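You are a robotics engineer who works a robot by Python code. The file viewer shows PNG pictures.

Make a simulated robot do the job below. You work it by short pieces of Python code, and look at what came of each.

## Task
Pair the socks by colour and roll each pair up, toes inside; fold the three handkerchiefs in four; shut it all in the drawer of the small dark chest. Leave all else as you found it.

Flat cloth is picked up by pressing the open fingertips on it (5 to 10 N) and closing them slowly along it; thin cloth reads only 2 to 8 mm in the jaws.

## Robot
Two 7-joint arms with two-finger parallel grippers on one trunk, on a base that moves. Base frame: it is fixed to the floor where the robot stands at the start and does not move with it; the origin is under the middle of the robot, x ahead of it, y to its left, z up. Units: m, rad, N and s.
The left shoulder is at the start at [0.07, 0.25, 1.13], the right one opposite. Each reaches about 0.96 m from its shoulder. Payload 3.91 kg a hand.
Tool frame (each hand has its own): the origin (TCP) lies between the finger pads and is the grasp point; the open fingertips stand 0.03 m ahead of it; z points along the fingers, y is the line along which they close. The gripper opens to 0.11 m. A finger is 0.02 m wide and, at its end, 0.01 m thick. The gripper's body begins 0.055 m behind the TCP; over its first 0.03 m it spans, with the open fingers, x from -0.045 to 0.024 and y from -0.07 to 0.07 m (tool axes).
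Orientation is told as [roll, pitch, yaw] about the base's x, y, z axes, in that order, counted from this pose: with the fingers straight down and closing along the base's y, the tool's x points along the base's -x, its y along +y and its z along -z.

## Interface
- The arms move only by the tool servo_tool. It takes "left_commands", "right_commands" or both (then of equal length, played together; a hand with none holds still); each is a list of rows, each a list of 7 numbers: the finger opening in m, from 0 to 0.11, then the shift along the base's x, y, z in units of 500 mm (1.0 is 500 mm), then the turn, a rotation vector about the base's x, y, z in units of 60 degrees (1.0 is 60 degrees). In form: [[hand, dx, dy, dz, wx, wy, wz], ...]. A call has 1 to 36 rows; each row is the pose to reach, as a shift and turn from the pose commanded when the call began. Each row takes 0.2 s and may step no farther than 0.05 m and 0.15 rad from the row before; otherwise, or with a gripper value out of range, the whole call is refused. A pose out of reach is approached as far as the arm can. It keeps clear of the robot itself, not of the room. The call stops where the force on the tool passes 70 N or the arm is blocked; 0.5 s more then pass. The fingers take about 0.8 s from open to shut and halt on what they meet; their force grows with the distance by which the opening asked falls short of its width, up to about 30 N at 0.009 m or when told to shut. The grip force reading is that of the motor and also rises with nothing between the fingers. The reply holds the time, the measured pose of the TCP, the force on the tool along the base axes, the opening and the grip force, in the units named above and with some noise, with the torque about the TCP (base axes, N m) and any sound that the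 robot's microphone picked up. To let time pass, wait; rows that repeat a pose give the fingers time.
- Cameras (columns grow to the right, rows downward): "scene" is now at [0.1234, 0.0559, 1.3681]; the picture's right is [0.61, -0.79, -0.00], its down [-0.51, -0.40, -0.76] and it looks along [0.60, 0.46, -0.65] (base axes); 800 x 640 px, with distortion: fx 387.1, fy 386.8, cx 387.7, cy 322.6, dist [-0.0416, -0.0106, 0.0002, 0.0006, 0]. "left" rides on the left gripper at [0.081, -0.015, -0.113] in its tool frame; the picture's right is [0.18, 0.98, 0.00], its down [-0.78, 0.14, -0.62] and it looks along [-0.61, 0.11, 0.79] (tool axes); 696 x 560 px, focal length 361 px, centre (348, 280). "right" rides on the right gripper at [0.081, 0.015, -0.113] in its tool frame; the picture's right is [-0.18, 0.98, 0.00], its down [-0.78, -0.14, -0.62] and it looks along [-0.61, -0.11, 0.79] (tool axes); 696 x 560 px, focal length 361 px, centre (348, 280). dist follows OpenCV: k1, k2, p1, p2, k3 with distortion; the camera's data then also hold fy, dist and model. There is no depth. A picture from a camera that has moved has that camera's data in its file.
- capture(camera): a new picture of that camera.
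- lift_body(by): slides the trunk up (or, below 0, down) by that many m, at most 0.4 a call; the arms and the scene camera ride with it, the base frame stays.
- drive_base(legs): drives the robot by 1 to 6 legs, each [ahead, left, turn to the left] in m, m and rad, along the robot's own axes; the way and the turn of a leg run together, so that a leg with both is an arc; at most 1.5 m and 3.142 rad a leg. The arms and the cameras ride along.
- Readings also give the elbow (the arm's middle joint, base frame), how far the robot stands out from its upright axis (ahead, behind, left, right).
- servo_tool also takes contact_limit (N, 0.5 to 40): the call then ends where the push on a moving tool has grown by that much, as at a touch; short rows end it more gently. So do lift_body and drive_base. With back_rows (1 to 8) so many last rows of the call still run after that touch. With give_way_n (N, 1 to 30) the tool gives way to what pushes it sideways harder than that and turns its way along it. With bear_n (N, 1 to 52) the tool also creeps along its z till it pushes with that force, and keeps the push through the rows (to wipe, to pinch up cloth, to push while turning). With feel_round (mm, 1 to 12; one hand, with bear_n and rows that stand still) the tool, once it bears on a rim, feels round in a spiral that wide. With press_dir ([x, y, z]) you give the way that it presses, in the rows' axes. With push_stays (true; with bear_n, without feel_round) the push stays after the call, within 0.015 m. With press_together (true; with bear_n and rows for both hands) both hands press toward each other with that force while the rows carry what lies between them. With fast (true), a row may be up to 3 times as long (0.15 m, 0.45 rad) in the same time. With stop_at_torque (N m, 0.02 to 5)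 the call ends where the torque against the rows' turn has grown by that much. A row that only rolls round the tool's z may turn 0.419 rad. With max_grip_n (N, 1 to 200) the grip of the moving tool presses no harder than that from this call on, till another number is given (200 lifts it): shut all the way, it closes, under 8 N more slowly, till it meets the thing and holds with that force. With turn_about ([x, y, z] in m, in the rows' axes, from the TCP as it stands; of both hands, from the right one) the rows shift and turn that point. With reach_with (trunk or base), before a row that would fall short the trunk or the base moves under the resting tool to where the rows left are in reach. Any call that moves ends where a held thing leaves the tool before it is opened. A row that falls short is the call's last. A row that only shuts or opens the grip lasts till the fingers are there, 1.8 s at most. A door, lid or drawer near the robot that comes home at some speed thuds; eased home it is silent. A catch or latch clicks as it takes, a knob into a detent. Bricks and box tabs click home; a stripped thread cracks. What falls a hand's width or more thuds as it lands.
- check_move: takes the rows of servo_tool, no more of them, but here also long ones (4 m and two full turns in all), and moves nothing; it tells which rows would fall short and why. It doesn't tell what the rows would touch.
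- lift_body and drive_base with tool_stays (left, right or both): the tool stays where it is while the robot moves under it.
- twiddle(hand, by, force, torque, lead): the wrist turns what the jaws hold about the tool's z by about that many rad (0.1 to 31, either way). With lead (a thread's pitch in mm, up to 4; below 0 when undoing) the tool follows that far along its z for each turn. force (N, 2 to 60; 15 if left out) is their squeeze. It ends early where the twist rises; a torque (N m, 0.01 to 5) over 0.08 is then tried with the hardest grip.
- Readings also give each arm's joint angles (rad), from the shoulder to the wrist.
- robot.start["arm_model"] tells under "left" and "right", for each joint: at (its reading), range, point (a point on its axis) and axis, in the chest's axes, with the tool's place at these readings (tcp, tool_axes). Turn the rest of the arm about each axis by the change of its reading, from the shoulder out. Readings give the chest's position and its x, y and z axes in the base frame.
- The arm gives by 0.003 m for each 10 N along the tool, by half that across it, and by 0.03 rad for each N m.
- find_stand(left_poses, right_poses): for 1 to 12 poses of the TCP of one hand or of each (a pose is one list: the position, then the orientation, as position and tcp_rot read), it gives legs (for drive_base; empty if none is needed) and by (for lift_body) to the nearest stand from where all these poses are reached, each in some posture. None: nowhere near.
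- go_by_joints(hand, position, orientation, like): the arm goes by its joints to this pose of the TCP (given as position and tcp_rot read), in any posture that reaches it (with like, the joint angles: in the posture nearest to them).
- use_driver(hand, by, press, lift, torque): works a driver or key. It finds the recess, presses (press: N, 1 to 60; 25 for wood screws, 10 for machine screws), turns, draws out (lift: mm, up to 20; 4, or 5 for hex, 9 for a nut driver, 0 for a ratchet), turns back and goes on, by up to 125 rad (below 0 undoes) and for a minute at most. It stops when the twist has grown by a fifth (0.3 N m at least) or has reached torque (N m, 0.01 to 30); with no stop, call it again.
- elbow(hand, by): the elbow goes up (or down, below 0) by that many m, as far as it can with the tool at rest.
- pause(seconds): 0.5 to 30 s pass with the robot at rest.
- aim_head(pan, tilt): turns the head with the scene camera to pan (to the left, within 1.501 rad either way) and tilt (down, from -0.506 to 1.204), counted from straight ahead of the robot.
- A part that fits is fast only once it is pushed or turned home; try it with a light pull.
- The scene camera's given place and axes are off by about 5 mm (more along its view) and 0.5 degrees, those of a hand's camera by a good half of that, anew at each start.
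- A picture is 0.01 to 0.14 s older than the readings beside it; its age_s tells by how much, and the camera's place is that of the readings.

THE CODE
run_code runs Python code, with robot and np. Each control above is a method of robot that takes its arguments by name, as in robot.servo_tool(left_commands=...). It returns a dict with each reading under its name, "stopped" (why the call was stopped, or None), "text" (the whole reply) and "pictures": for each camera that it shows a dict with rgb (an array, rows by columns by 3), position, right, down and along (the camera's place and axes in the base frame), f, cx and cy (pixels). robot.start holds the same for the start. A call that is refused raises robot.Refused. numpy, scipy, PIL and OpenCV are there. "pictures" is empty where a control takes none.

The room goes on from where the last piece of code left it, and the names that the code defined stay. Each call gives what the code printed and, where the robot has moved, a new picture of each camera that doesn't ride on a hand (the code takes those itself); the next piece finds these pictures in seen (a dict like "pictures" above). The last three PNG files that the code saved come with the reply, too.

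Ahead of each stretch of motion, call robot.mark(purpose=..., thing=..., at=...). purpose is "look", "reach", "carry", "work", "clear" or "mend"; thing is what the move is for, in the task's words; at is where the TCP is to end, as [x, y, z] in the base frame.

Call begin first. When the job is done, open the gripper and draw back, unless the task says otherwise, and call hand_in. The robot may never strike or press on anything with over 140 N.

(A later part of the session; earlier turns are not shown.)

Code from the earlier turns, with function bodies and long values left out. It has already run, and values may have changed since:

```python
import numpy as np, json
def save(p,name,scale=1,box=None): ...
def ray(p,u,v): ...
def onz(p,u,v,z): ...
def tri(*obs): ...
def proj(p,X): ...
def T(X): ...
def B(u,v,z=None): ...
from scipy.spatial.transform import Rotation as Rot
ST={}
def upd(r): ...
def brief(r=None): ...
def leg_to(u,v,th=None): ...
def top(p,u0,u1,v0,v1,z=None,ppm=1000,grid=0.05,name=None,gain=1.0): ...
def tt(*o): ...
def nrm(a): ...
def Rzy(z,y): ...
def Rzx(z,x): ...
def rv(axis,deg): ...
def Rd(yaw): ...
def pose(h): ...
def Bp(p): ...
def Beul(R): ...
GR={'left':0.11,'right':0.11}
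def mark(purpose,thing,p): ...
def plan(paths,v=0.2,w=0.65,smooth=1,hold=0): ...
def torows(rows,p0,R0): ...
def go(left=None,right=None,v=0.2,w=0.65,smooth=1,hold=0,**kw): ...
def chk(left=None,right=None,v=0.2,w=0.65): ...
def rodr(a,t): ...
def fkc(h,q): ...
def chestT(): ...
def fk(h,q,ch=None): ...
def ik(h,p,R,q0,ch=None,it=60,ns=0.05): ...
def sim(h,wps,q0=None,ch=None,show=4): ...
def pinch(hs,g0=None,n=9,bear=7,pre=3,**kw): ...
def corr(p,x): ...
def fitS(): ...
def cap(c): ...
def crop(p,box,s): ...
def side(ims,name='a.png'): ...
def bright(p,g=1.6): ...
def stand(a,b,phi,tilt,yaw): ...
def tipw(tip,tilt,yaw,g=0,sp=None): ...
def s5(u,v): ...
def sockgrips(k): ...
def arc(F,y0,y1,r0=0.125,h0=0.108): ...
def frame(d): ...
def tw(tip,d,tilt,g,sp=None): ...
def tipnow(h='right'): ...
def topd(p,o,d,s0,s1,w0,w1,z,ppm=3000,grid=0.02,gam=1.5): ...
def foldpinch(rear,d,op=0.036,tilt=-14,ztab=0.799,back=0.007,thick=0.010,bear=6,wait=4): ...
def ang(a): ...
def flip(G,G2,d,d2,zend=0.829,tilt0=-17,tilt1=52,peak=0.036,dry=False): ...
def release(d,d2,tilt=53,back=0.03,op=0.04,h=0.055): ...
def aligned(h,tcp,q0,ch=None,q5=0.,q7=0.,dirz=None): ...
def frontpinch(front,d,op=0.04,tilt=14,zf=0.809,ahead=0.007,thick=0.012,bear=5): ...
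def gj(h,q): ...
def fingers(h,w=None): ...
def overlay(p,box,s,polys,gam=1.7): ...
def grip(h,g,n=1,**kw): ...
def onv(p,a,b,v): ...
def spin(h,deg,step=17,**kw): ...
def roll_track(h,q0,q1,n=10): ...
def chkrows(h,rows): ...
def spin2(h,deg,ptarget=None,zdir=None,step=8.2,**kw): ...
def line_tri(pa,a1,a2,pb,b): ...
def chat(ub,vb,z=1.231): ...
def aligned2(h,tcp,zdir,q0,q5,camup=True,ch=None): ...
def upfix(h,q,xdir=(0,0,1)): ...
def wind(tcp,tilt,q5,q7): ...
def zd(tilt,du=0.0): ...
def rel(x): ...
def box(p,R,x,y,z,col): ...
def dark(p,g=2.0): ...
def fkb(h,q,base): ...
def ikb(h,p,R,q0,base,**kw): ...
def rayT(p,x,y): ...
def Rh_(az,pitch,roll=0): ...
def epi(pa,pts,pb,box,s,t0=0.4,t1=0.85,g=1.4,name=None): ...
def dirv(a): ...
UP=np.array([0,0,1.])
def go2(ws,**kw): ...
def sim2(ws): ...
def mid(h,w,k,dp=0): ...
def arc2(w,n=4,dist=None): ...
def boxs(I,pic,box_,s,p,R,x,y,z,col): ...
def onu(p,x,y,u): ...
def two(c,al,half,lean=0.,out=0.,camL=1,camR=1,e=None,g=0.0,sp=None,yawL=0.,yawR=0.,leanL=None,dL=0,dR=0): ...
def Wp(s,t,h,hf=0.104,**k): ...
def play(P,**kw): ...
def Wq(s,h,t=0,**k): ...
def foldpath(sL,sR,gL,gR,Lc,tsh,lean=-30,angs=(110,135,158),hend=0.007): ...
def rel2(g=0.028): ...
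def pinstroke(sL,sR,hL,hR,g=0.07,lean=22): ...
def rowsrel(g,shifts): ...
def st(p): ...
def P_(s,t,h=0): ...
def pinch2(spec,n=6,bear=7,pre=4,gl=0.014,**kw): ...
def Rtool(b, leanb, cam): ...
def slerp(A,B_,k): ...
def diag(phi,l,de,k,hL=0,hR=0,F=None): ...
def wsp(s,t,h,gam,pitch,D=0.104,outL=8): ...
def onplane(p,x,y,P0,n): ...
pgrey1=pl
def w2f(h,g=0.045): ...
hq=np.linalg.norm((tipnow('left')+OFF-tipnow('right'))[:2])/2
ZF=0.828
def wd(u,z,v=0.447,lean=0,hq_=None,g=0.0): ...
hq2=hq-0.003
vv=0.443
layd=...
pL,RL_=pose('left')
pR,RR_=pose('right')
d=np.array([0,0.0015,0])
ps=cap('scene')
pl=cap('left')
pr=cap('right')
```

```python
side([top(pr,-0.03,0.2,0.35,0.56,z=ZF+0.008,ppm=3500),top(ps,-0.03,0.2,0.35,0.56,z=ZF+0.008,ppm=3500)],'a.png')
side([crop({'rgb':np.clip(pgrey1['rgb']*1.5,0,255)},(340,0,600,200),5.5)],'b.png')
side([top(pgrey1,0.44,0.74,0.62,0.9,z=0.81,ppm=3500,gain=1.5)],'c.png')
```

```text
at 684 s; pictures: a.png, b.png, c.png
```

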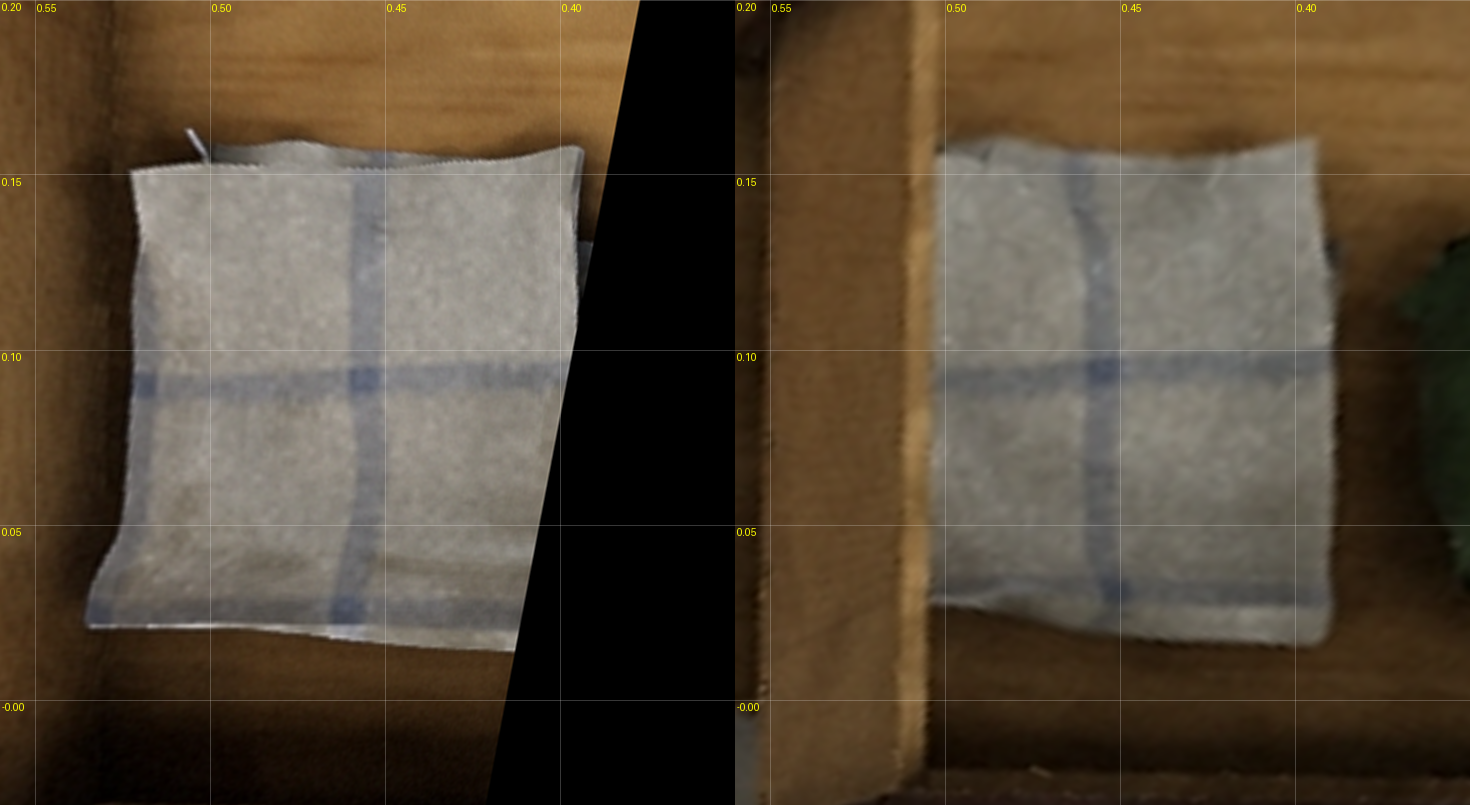

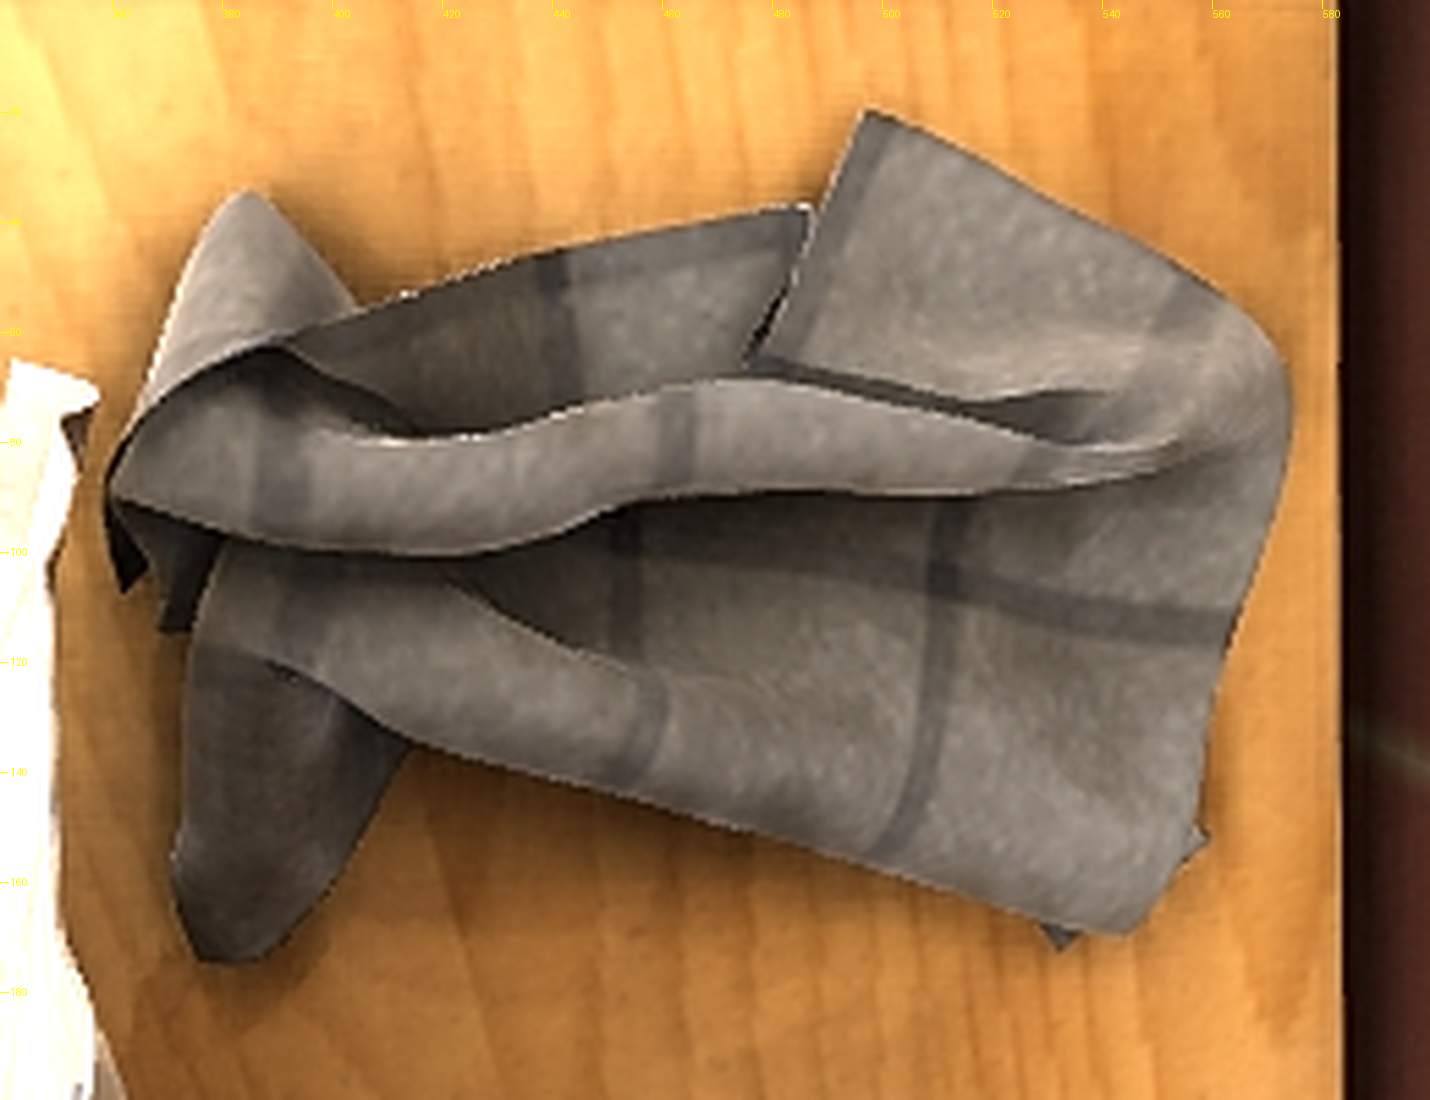

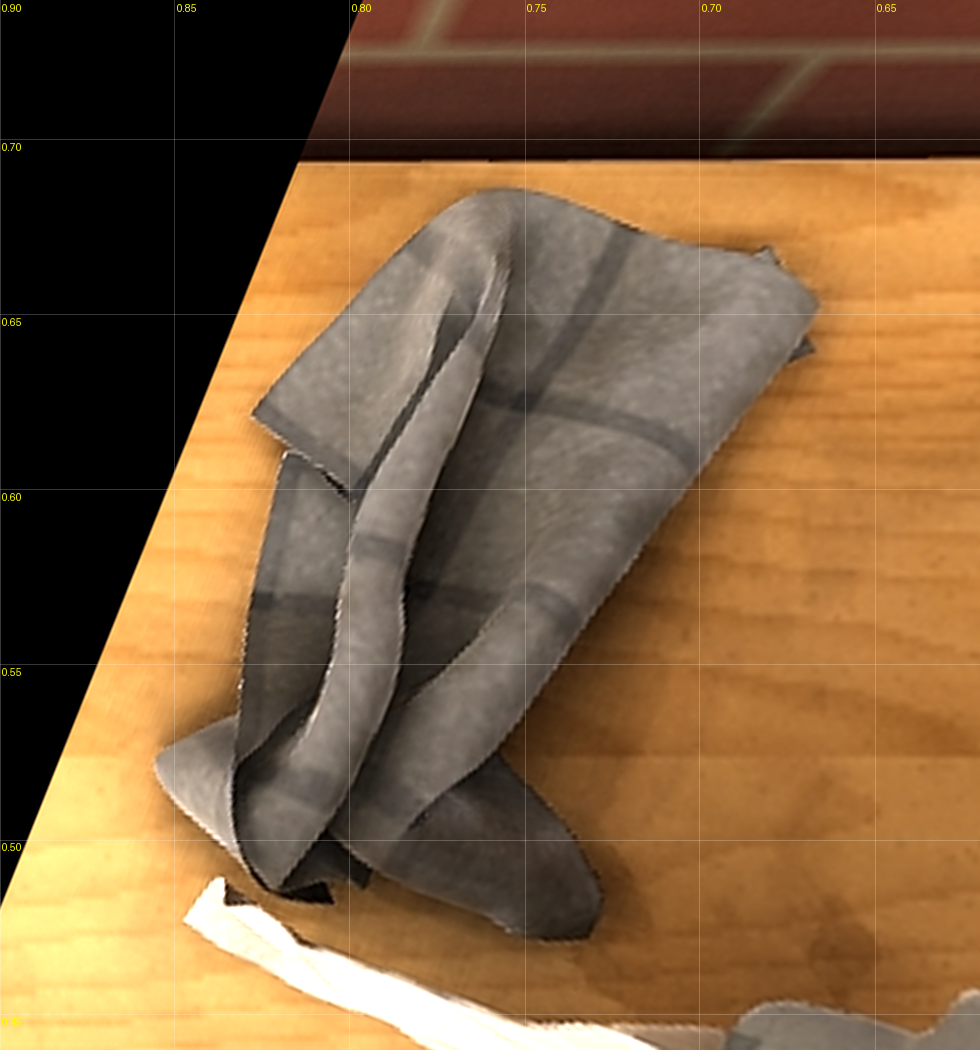

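```python
THING='grey handkerchief'
RLg=Rzx(-UP,dirv(52));RRg=Rh_(40,58,0)
Lw=[(np.array([0.36,0.80,1.03]),slerp(pose('left')[1],RLg,0.6),0.036),(np.array([0.53,0.825,0.92]),RLg,0.036)]
Rw=[(np.array([0.20,0.58,1.04]),slerp(pose('right')[1],RRg,0.5),0.036),(np.array([0.385,0.715,0.915]),RRg,0.036)]
print(Rot.from_matrix(RRg@pose('right')[1].T).as_rotvec())
sim('left',Lw);sim('right',Rw)
```

```text
[-0.4394 -0.9514  2.107 ]
   [0.36 0.8  1.03] q [ 1.57  0.78 -1.61  1.86  1.58 -1.47 -0.54] err 0.000 0.00 elb [0.29 1.17 1.24]
   [0.53  0.825 0.92 ] q [ 1.42  0.61 -1.64  1.21  1.51 -1.38 -1.27] err 0.000 0.00 elb [0.31 1.11 1.18]
   [0.2  0.58 1.04] q [ 1.69  0.67 -1.74  2.12 -1.68  1.17  1.59] err 0.000 0.00 elb [-0.03  0.23  1.27]
   [0.385 0.715 0.915] q [ 1.43  0.2  -1.79  1.5  -1.91  0.78  0.38] err 0.000 0.00 elb [0.09 0.37 1.17]
at 684 s; pictures: none, as the robot has not moved
```

```python
mark('reach','grey handkerchief',np.array([0.62,0.82,0.83]))
r=go(left=Lw,right=Rw);brief()
ps=cap('scene');pl=cap('left');pr=cap('right');pg2=(ps,pl,pr)
side([np.clip(pl['rgb']*1.3,0,255).astype(np.uint8),np.clip(pr['rgb']*1.5,0,255).astype(np.uint8)],'b.png')
```

```text
t=689.7 stop=None base=[0.0374, 0.8489, 0.002] T=[-0.2339  0.8201] chestz=1.2322
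 left: T=[0.5306 0.8248 0.9198] rot=[0.004, -0.005, -1.883] F=[0.5, -0.4, -0.3] w=0.0372 g=0.1 q=[1.431, 0.62, -1.649, 1.236, 1.515, -1.375, -1.257] elb=[0.3064 1.1169 1.1842]
 right: T=[0.3851 0.7151 0.9153] rot=[-0.005, 0.558, -2.091] F=[-0.3, -0.1, -0.1] w=0.0375 g=0.1 q=[1.553, 0.178, -1.951, 1.522, -1.824, 0.66, 0.452] elb=[0.0991 0.3739 1.218 ]
at 690 s; pictures: scene, b.png
```

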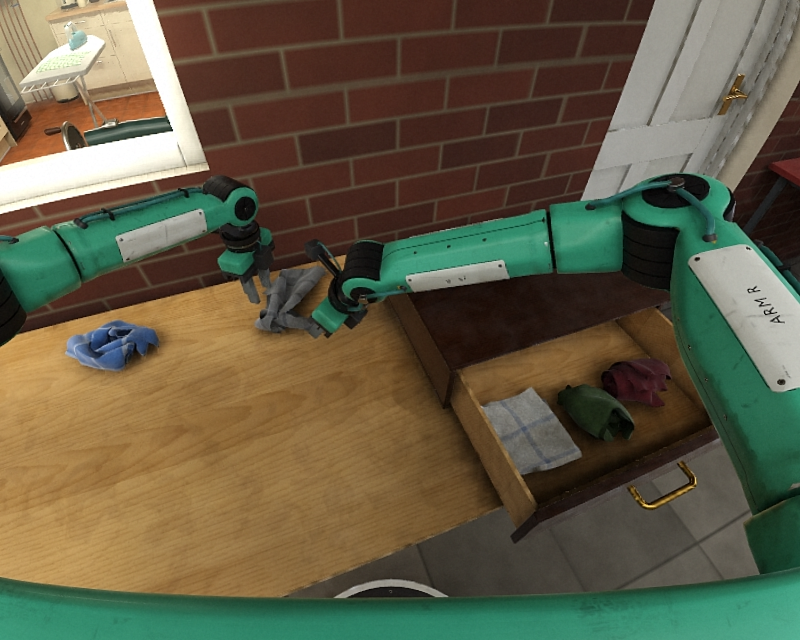

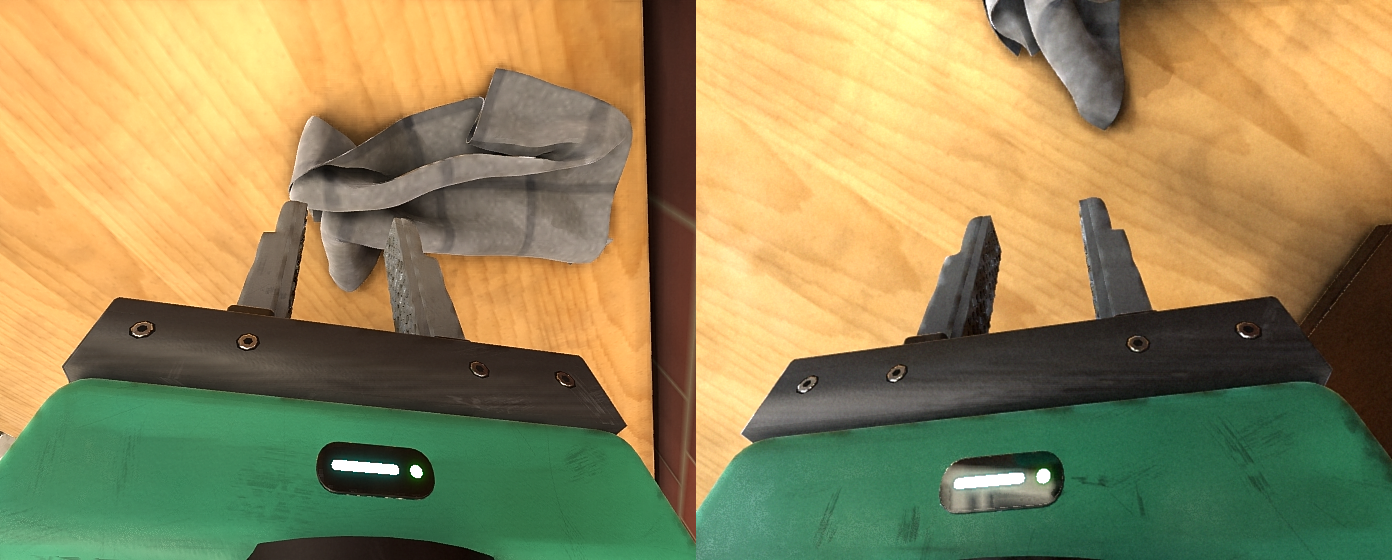

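```python
side([crop({'rgb':np.clip(pl['rgb']*1.6,0,255)},(275,55,645,300),4.3)],'a.png')
side([crop({'rgb':np.clip(pr['rgb']*2,0,255)},(270,0,440,135),5),crop({'rgb':np.clip(ps['rgb']*1.5,0,255)},(245,260,335,345),8)],'b.png')
```

```text
at 690 s; pictures: a.png, b.png
```

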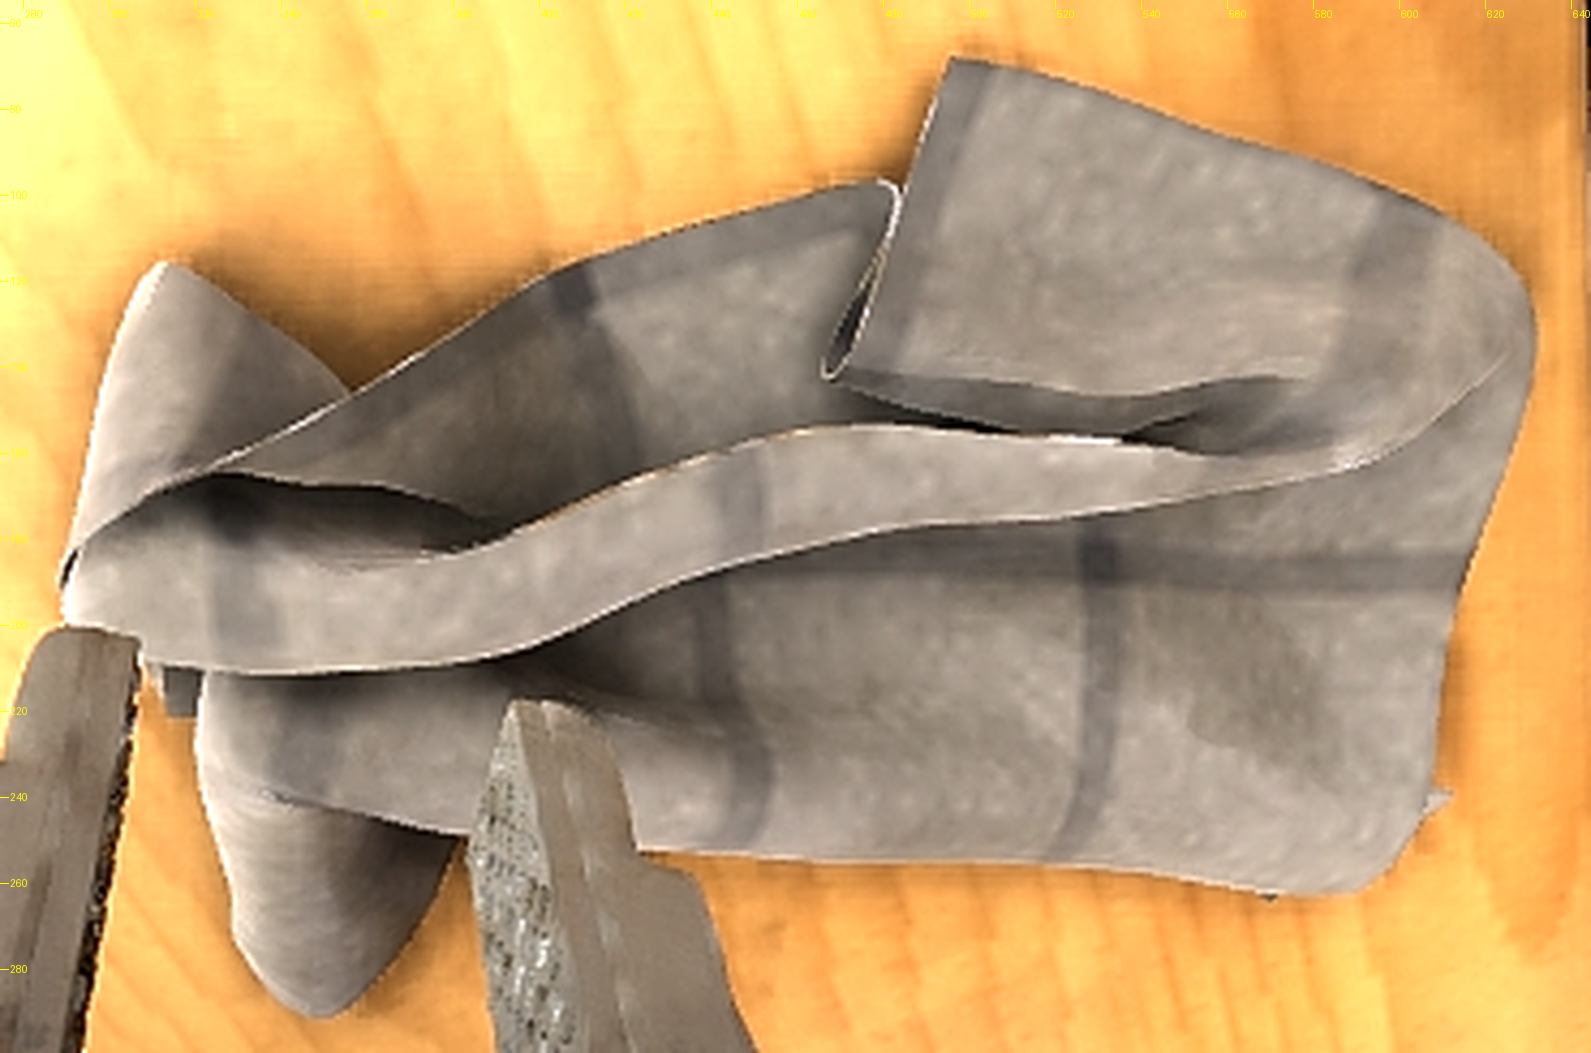

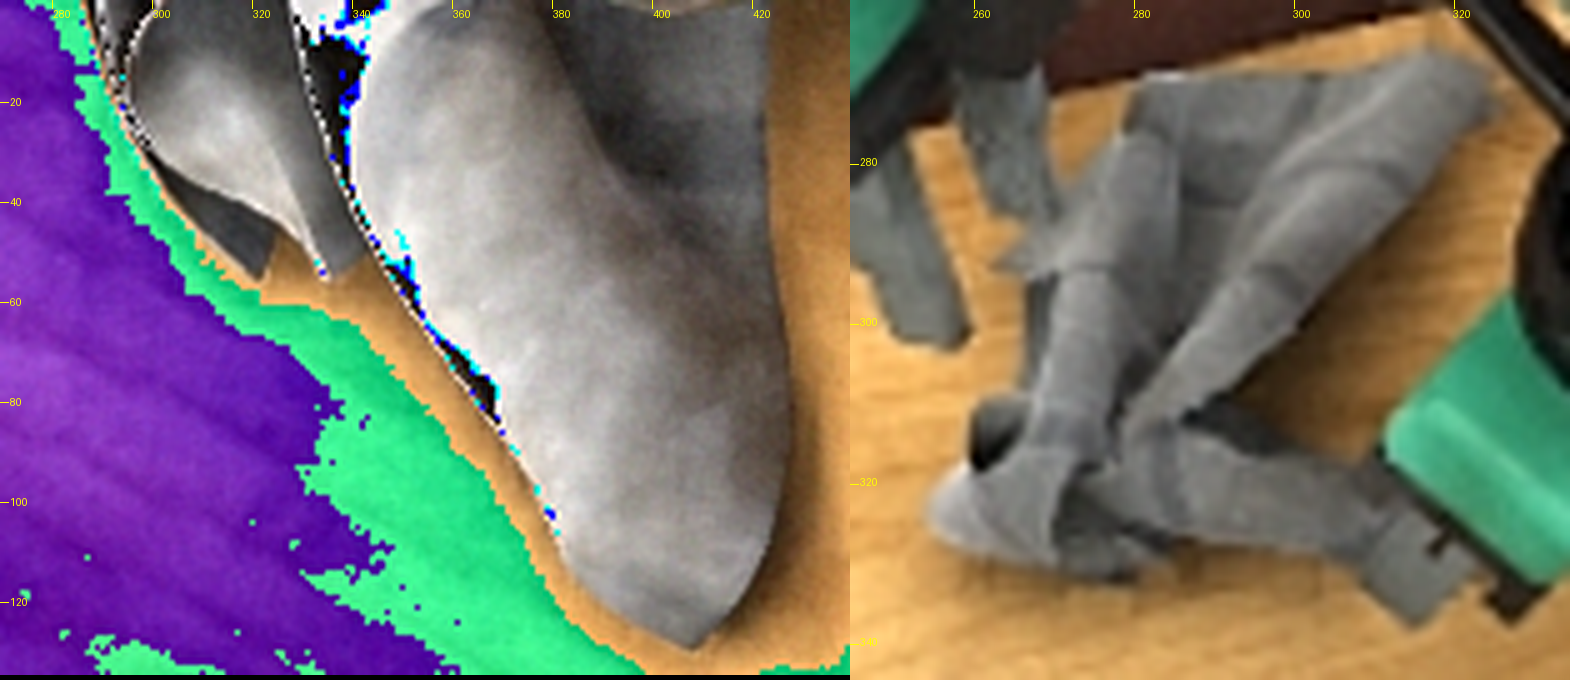

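```python
def br(p,g): return {'rgb':np.clip(p['rgb'].astype(float)*g,0,255)}
print('B',tt((pr,322,55),(pgrey1,362,107)),'B2',tt((pr,335,55),(pgrey1,369,114)))
print('A',tt((pl,496,68),(pgrey1,497,20)),'pleat',tt((pl,467,142),(pgrey1,475,66)),tt((pl,483,98),(pgrey1,487,37)))
print('hem',tt((pl,405,117),(pgrey1,440,46)),tt((pl,330,165),(pgrey1,388,63)),tt((pl,289,190),(pgrey1,359,89)))
print('apex',tt((pl,631,135),(pgrey1,574,75)),'tail',tt((pr,408,129),(pgrey1,380,174)))
print('stripe x',tt((pl,531,183),(pgrey1,510,105)),tt((pl,440,186),(pgrey1,453,96)))
side([crop(br(pr,2),(270,0,400,80),8)],'a.png')
```

```text
B (array([0.4824, 0.8044, 0.8082]), [0.0004, 0.0004]) B2 (array([0.4864, 0.796 , 0.8099]), [0.0001, 0.0001])
A (array([0.6377, 0.8195, 0.7581]), [0.0008, 0.0008]) pleat (array([0.6036, 0.7924, 0.7834]), [0.0007, 0.0007]) (array([0.6216, 0.8115, 0.775 ]), [0.001, 0.001])
hem (array([0.5741, 0.8227, 0.774 ]), [0.0012, 0.0012]) (array([0.5199, 0.8313, 0.8108]), [0.0015, 0.0015]) (array([0.4837, 0.8211, 0.795 ]), [0.0021, 0.0021])
apex (array([0.6981, 0.7477, 0.7875]), [0.002, 0.002]) tail (array([0.4742, 0.7305, 0.806 ]), [0.0027, 0.0027])
stripe x (array([0.6365, 0.7383, 0.7769]), [0.0022, 0.0022]) (array([0.5765, 0.7736, 0.7879]), [0.0013, 0.0013])
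at 690 s; pictures: a.png
```

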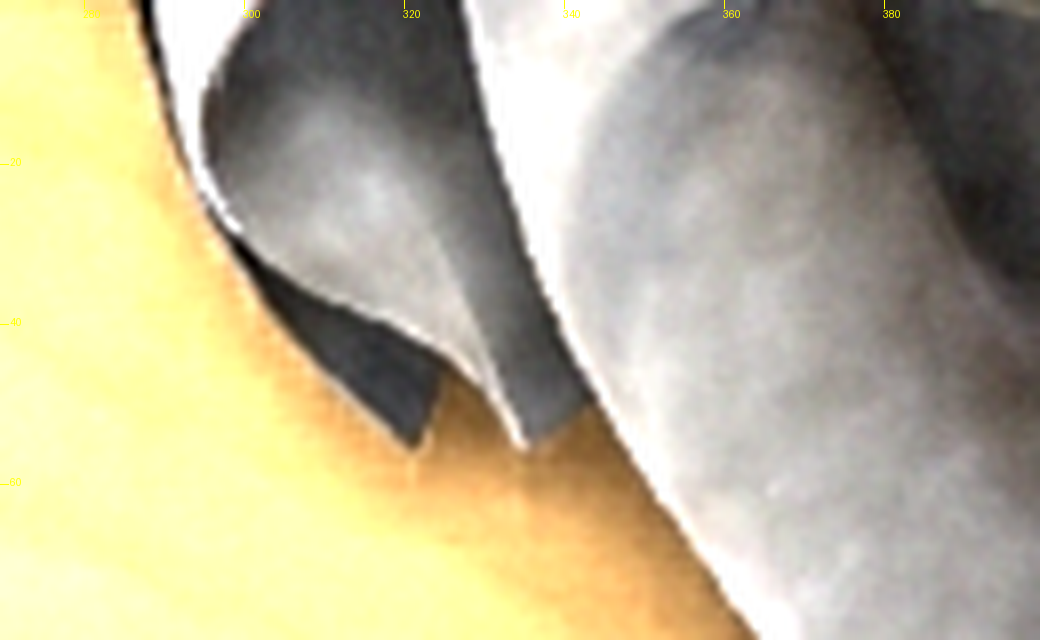

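```python
A_=T(onz(pl,496,68,0.801));Pp=T(onz(pl,467,142,0.806));Q=T(onz(pl,595,100,0.802));P2=T(onz(pl,483,98,0.802));print(A_,Pp,Q,P2)
hd=nrm((Pp-A_)*[1,1,0]);ind=np.cross(UP,hd);ind=ind if ind@(Q-A_)>0 else -ind;print(np.degrees(np.arctan2(hd[1],hd[0])),ind)
RLg=Rzx(-UP,-hd);cA=A_+0.007*hd+0.010*ind;cA[2]=0.828
sim('left',[(cA+0.03*UP,RLg)])
r=go(left=[(cA+0.03*UP,RLg,0.034)],v=0.15);brief()
pl=cap('left');side([crop(br(pl,1.4),(200,100,560,330),4)],'a.png')
```

```text
[0.6276 0.8316 0.801 ] [0.601  0.8017 0.806 ] [0.6746 0.7885 0.802 ] [0.617  0.8202 0.802 ]
-131.64018705066985 [ 0.7473 -0.6645  0.    ]
   [0.63  0.82  0.858] q [ 1.33  0.26 -1.57  0.39  1.53 -1.33 -1.8 ] err 0.000 0.00 elb [0.31 0.97 1.14]
t=692.1 stop=None base=[0.0374, 0.8489, 0.0] T=[-0.2339  0.8201] chestz=1.2322
 left: T=[0.6301 0.8205 0.858 ] rot=[0.0, 0.005, -1.946] F=[0.9, -0.1, -0.3] w=0.0342 g=0.1 q=[1.335, 0.288, -1.59, 0.468, 1.538, -1.325, -1.758] elb=[0.3059 0.9881 1.1411]
 right: T=[0.385  0.715  0.9153] rot=[-0.005, 0.558, -2.093] F=[0.0, -0.3, -0.1] w=0.0375 g=0.1 q=[1.553, 0.178, -1.951, 1.522, -1.824, 0.66, 0.454] elb=[0.0991 0.3739 1.218 ]
at 692 s; pictures: scene, a.png
```

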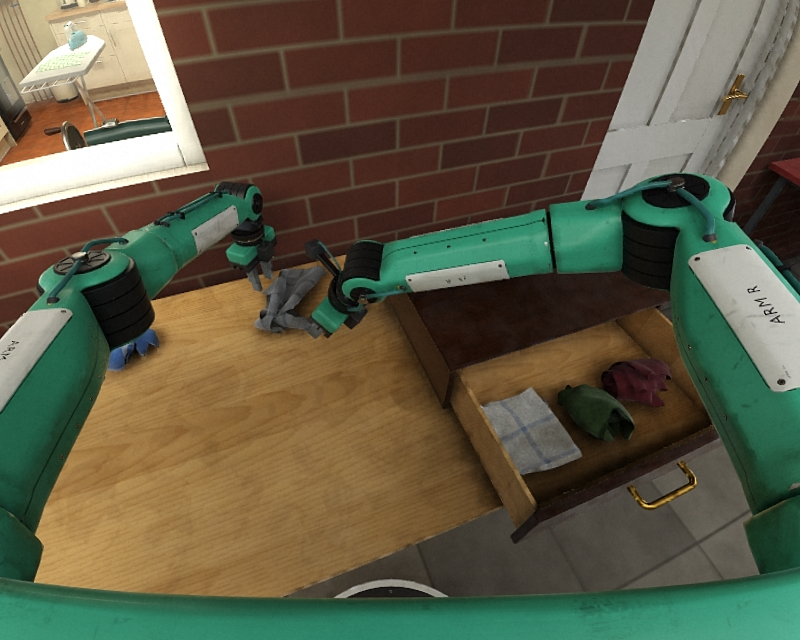

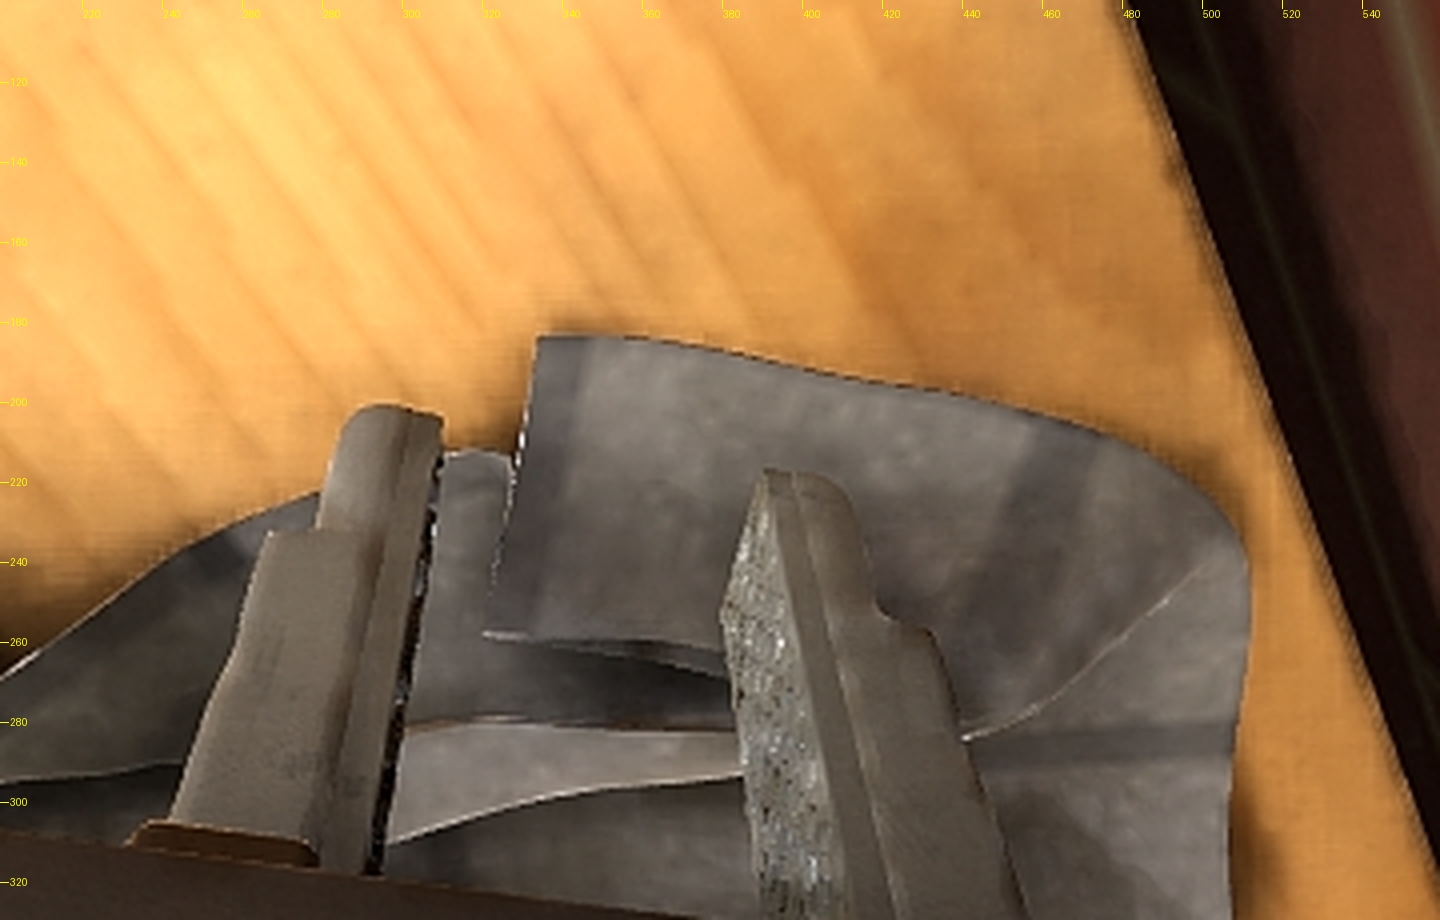

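```python
A_=T(onz(pl,334,184,0.801));print(A_,T(onz(pl,326,213,0.801)))
cA=A_+0.005*hd+0.010*ind;cA[2]=0.828
r=go(left=[(cA+0.004*UP,RLg,0.034,0.06)],smooth=0)
r=pinch2({'left':[0,0,0]},n=5,bear=7,pre=3,max_grip_n=26);print(ST['left_width'],ST['left_gripper_force'],pose('left')[0])
pl=cap('left');side([crop(br(pl,1.4),(200,100,560,330),3)],'a.png')
```

```text
[0.6295 0.8331 0.801 ] [0.6174 0.822  0.801 ]
0.0342 0.1 [0.6345 0.8206 0.8274]
at 694 s; pictures: scene, a.png
```

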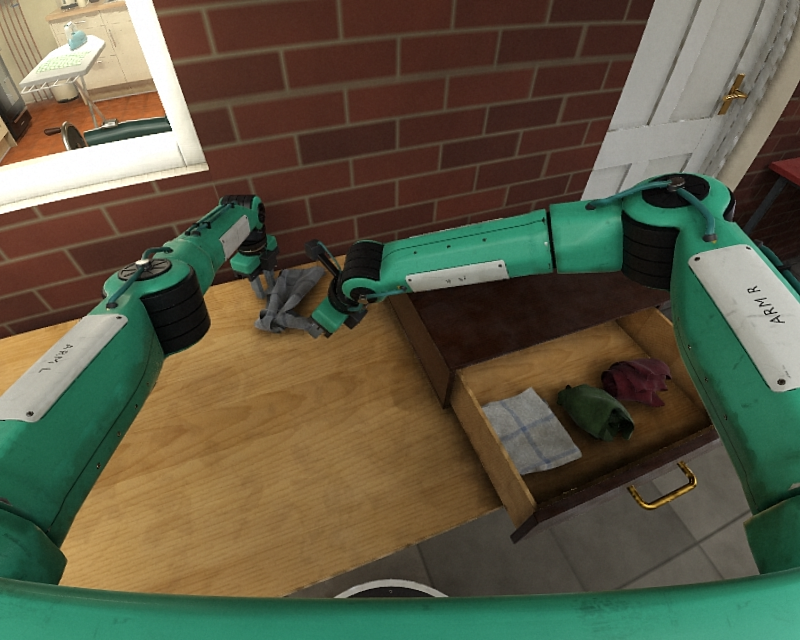

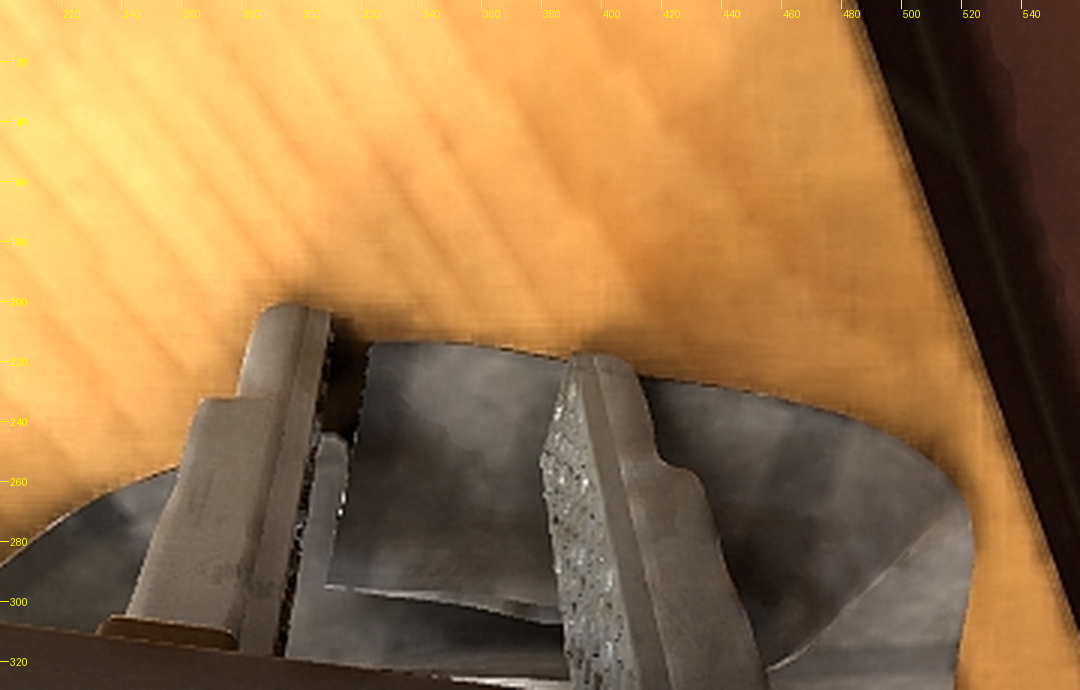

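```python
print([l for l in r['text'].split('\n') if 'reach' in l or 'short' in l]);print(ST['left_force'],ST['left_joint angles'])
GR['left']=0.034
RL2=rv(np.cross(UP,hd),16)@RLg;tipA=A_+0.004*hd+0.010*ind;tipA[2]=0.798+0.006
print(RL2[:,2]);sim('left',[(tipA-0.03*RL2[:,2],RL2)])
r=go(left=[(tipA+0.003*UP-0.03*RL2[:,2],RL2,0.034,0.05)],w=0.4,smooth=0)
r=pinch2({'left':[0,0,0]},n=5,bear=7,pre=3,max_grip_n=26,press_dir=[0,0,-1]);print(ST['left_width'],ST['left_gripper_force'],pose('left')[0])
pl=cap('left');side([crop(br(pl,1.4),(200,100,560,330),3)],'a.png')
```

```text
['left hand out of reach, approached as far as the arm can: row 2 (row 2: joint 4 at its end (1 is at the shoulder); short by 0.0 m and 0.0 rad)']
[0.9, -0.6, -0.3] [1.293, 0.126, -1.553, 0.126, 1.553, -1.293, -1.946]
[ 0.1831  0.206  -0.9613]
   [0.629 0.817 0.833] q [ 1.31  0.27 -1.7   0.57  1.31 -1.25 -1.54] err 0.000 0.00 elb [0.3  0.98 1.13]
0.0015 30.7 [0.6273 0.8181 0.8275]
at 699 s; pictures: scene, a.png
```

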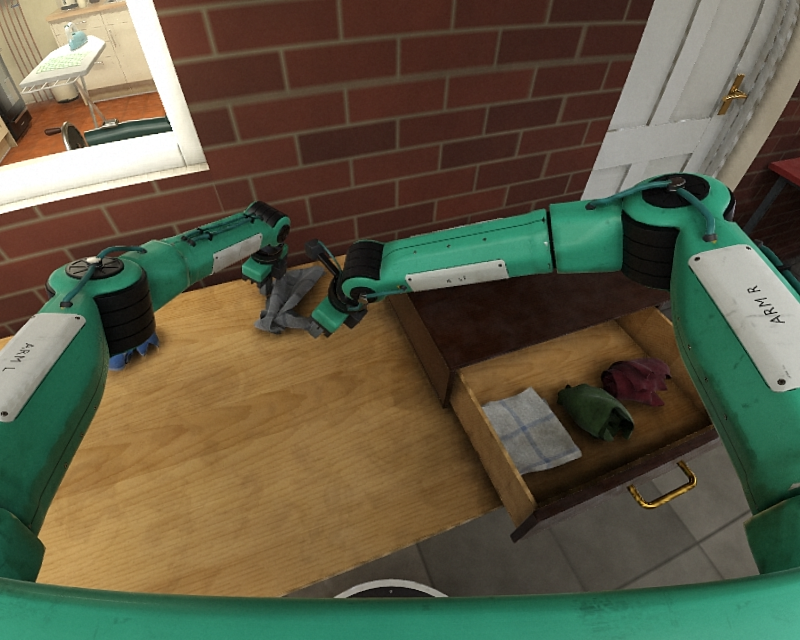

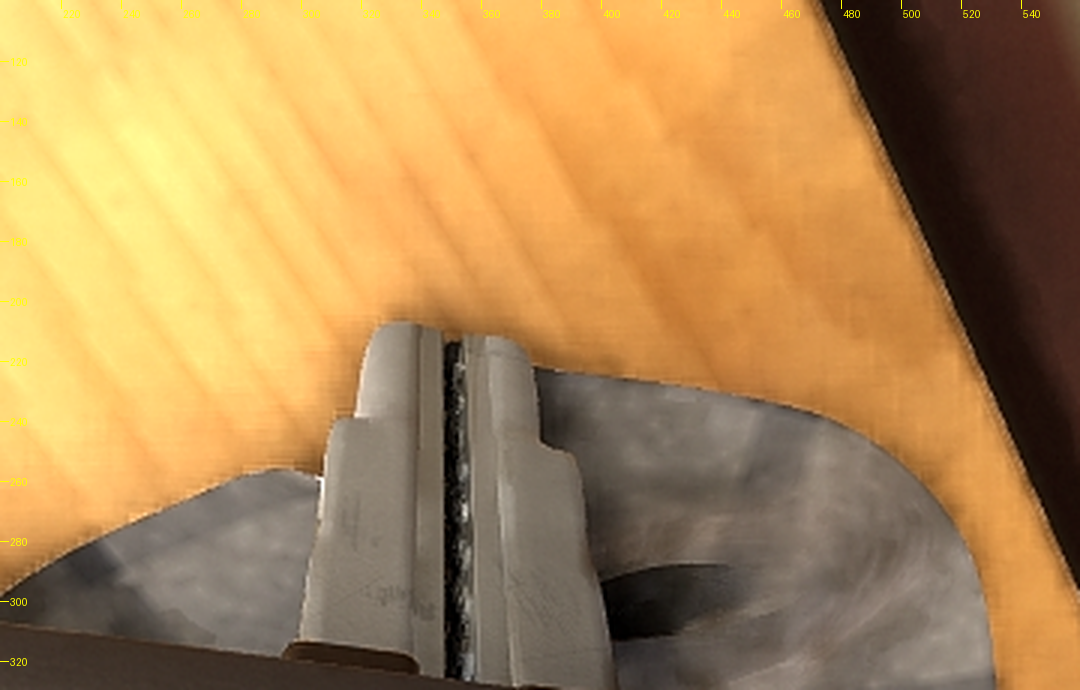

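```python
def vt(tip,az,g=0.0): R=Rzx(-UP,dirv(az));return (np.array(tip,float)-0.03*R[:,2],R,g)
mark('work','grey handkerchief',np.array([0.47,1.03,0.87]))
r=go(left=[(pose('left')[0]+np.array([-0.012,0.012,0.025]),None,0.0),vt([0.57,0.92,0.84],55),vt([0.47,1.03,0.84],85)],v=0.13);brief()
ps=cap('scene');pl=cap('left');pr=cap('right');side([br(pl,1.3)['rgb'].astype(np.uint8),br(pr,1.3)['rgb'].astype(np.uint8)],'b.png')
side([crop(br(ps,1.4),(140,260,340,380),7)],'a.png')
```

```text
t=702.8 stop=None base=[0.0374, 0.8489, 0.002] T=[-0.2339  0.8201] chestz=1.2313
 left: T=[0.4698 1.0306 0.8651] rot=[0.003, 0.0, -1.309] F=[0.3, -0.6, -0.1] w=0.0015 g=30.3 q=[1.314, 1.084, -1.667, 1.571, 1.44, -1.244, -0.792] elb=[0.2225 1.2852 1.1778]
 right: T=[0.385  0.7153 0.9151] rot=[-0.005, 0.558, -2.091] F=[-0.5, -0.9, -0.5] w=0.0375 g=0.0 q=[1.553, 0.18, -1.951, 1.522, -1.82, 0.66, 0.449] elb=[0.0991 0.3738 1.2169]
at 703 s; pictures: scene, b.png, a.png
```

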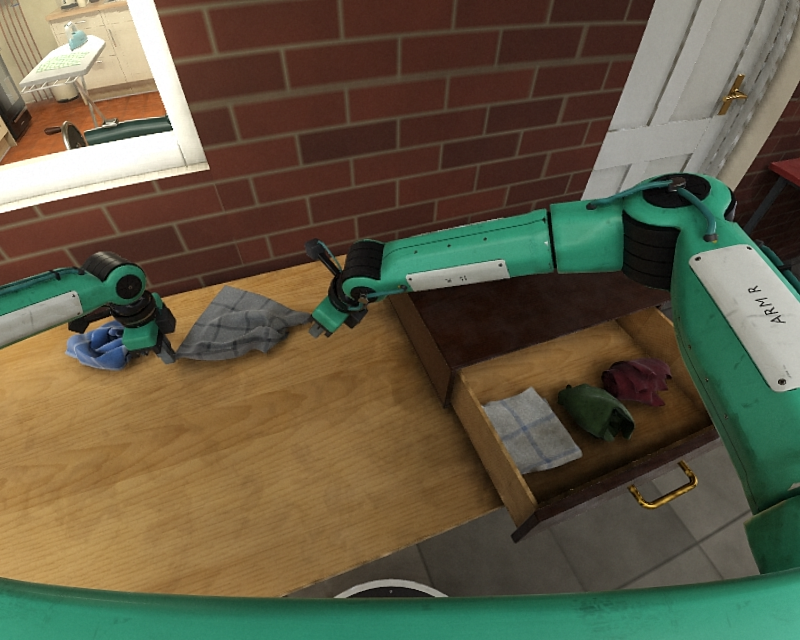

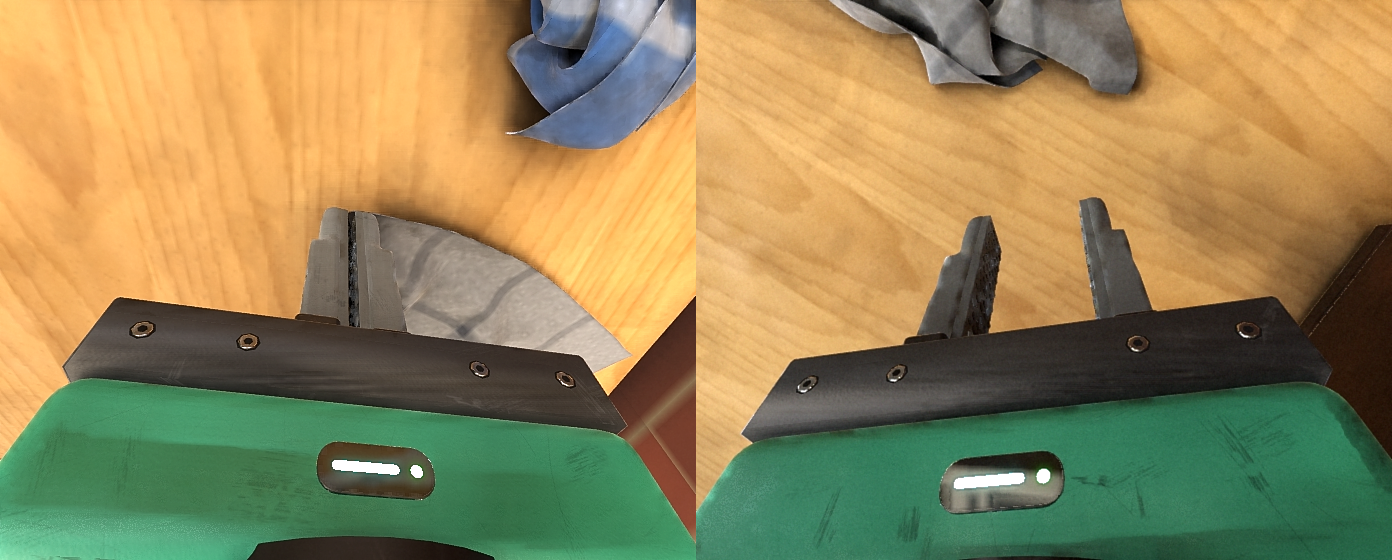

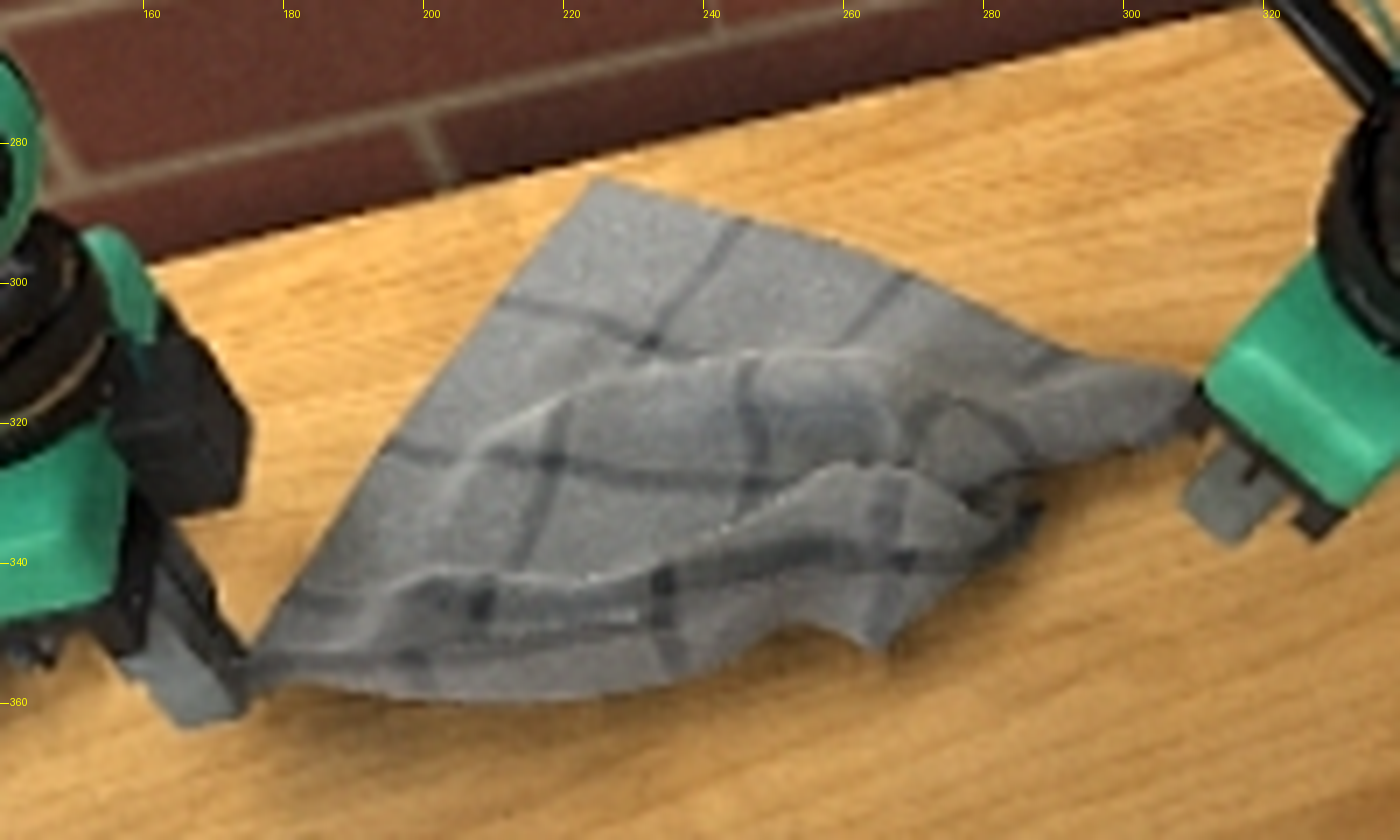

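```python
side([crop(br(pr,1.8),(120,0,460,110),4.6)],'a.png');side([top(ps,0.38,0.74,0.66,1.1,z=0.803,ppm=2500,gain=1.4)],'b.png')
print(T(onz(ps,225,285,0.8)),T(onz(ps,287,333,0.803)),T(onz(pr,346,68,0.803)))
```

```text
[0.6954 0.9079 0.8   ] [0.4821 0.793  0.803 ] [0.4853 0.7881 0.803 ]
at 703 s; pictures: a.png, b.png
```

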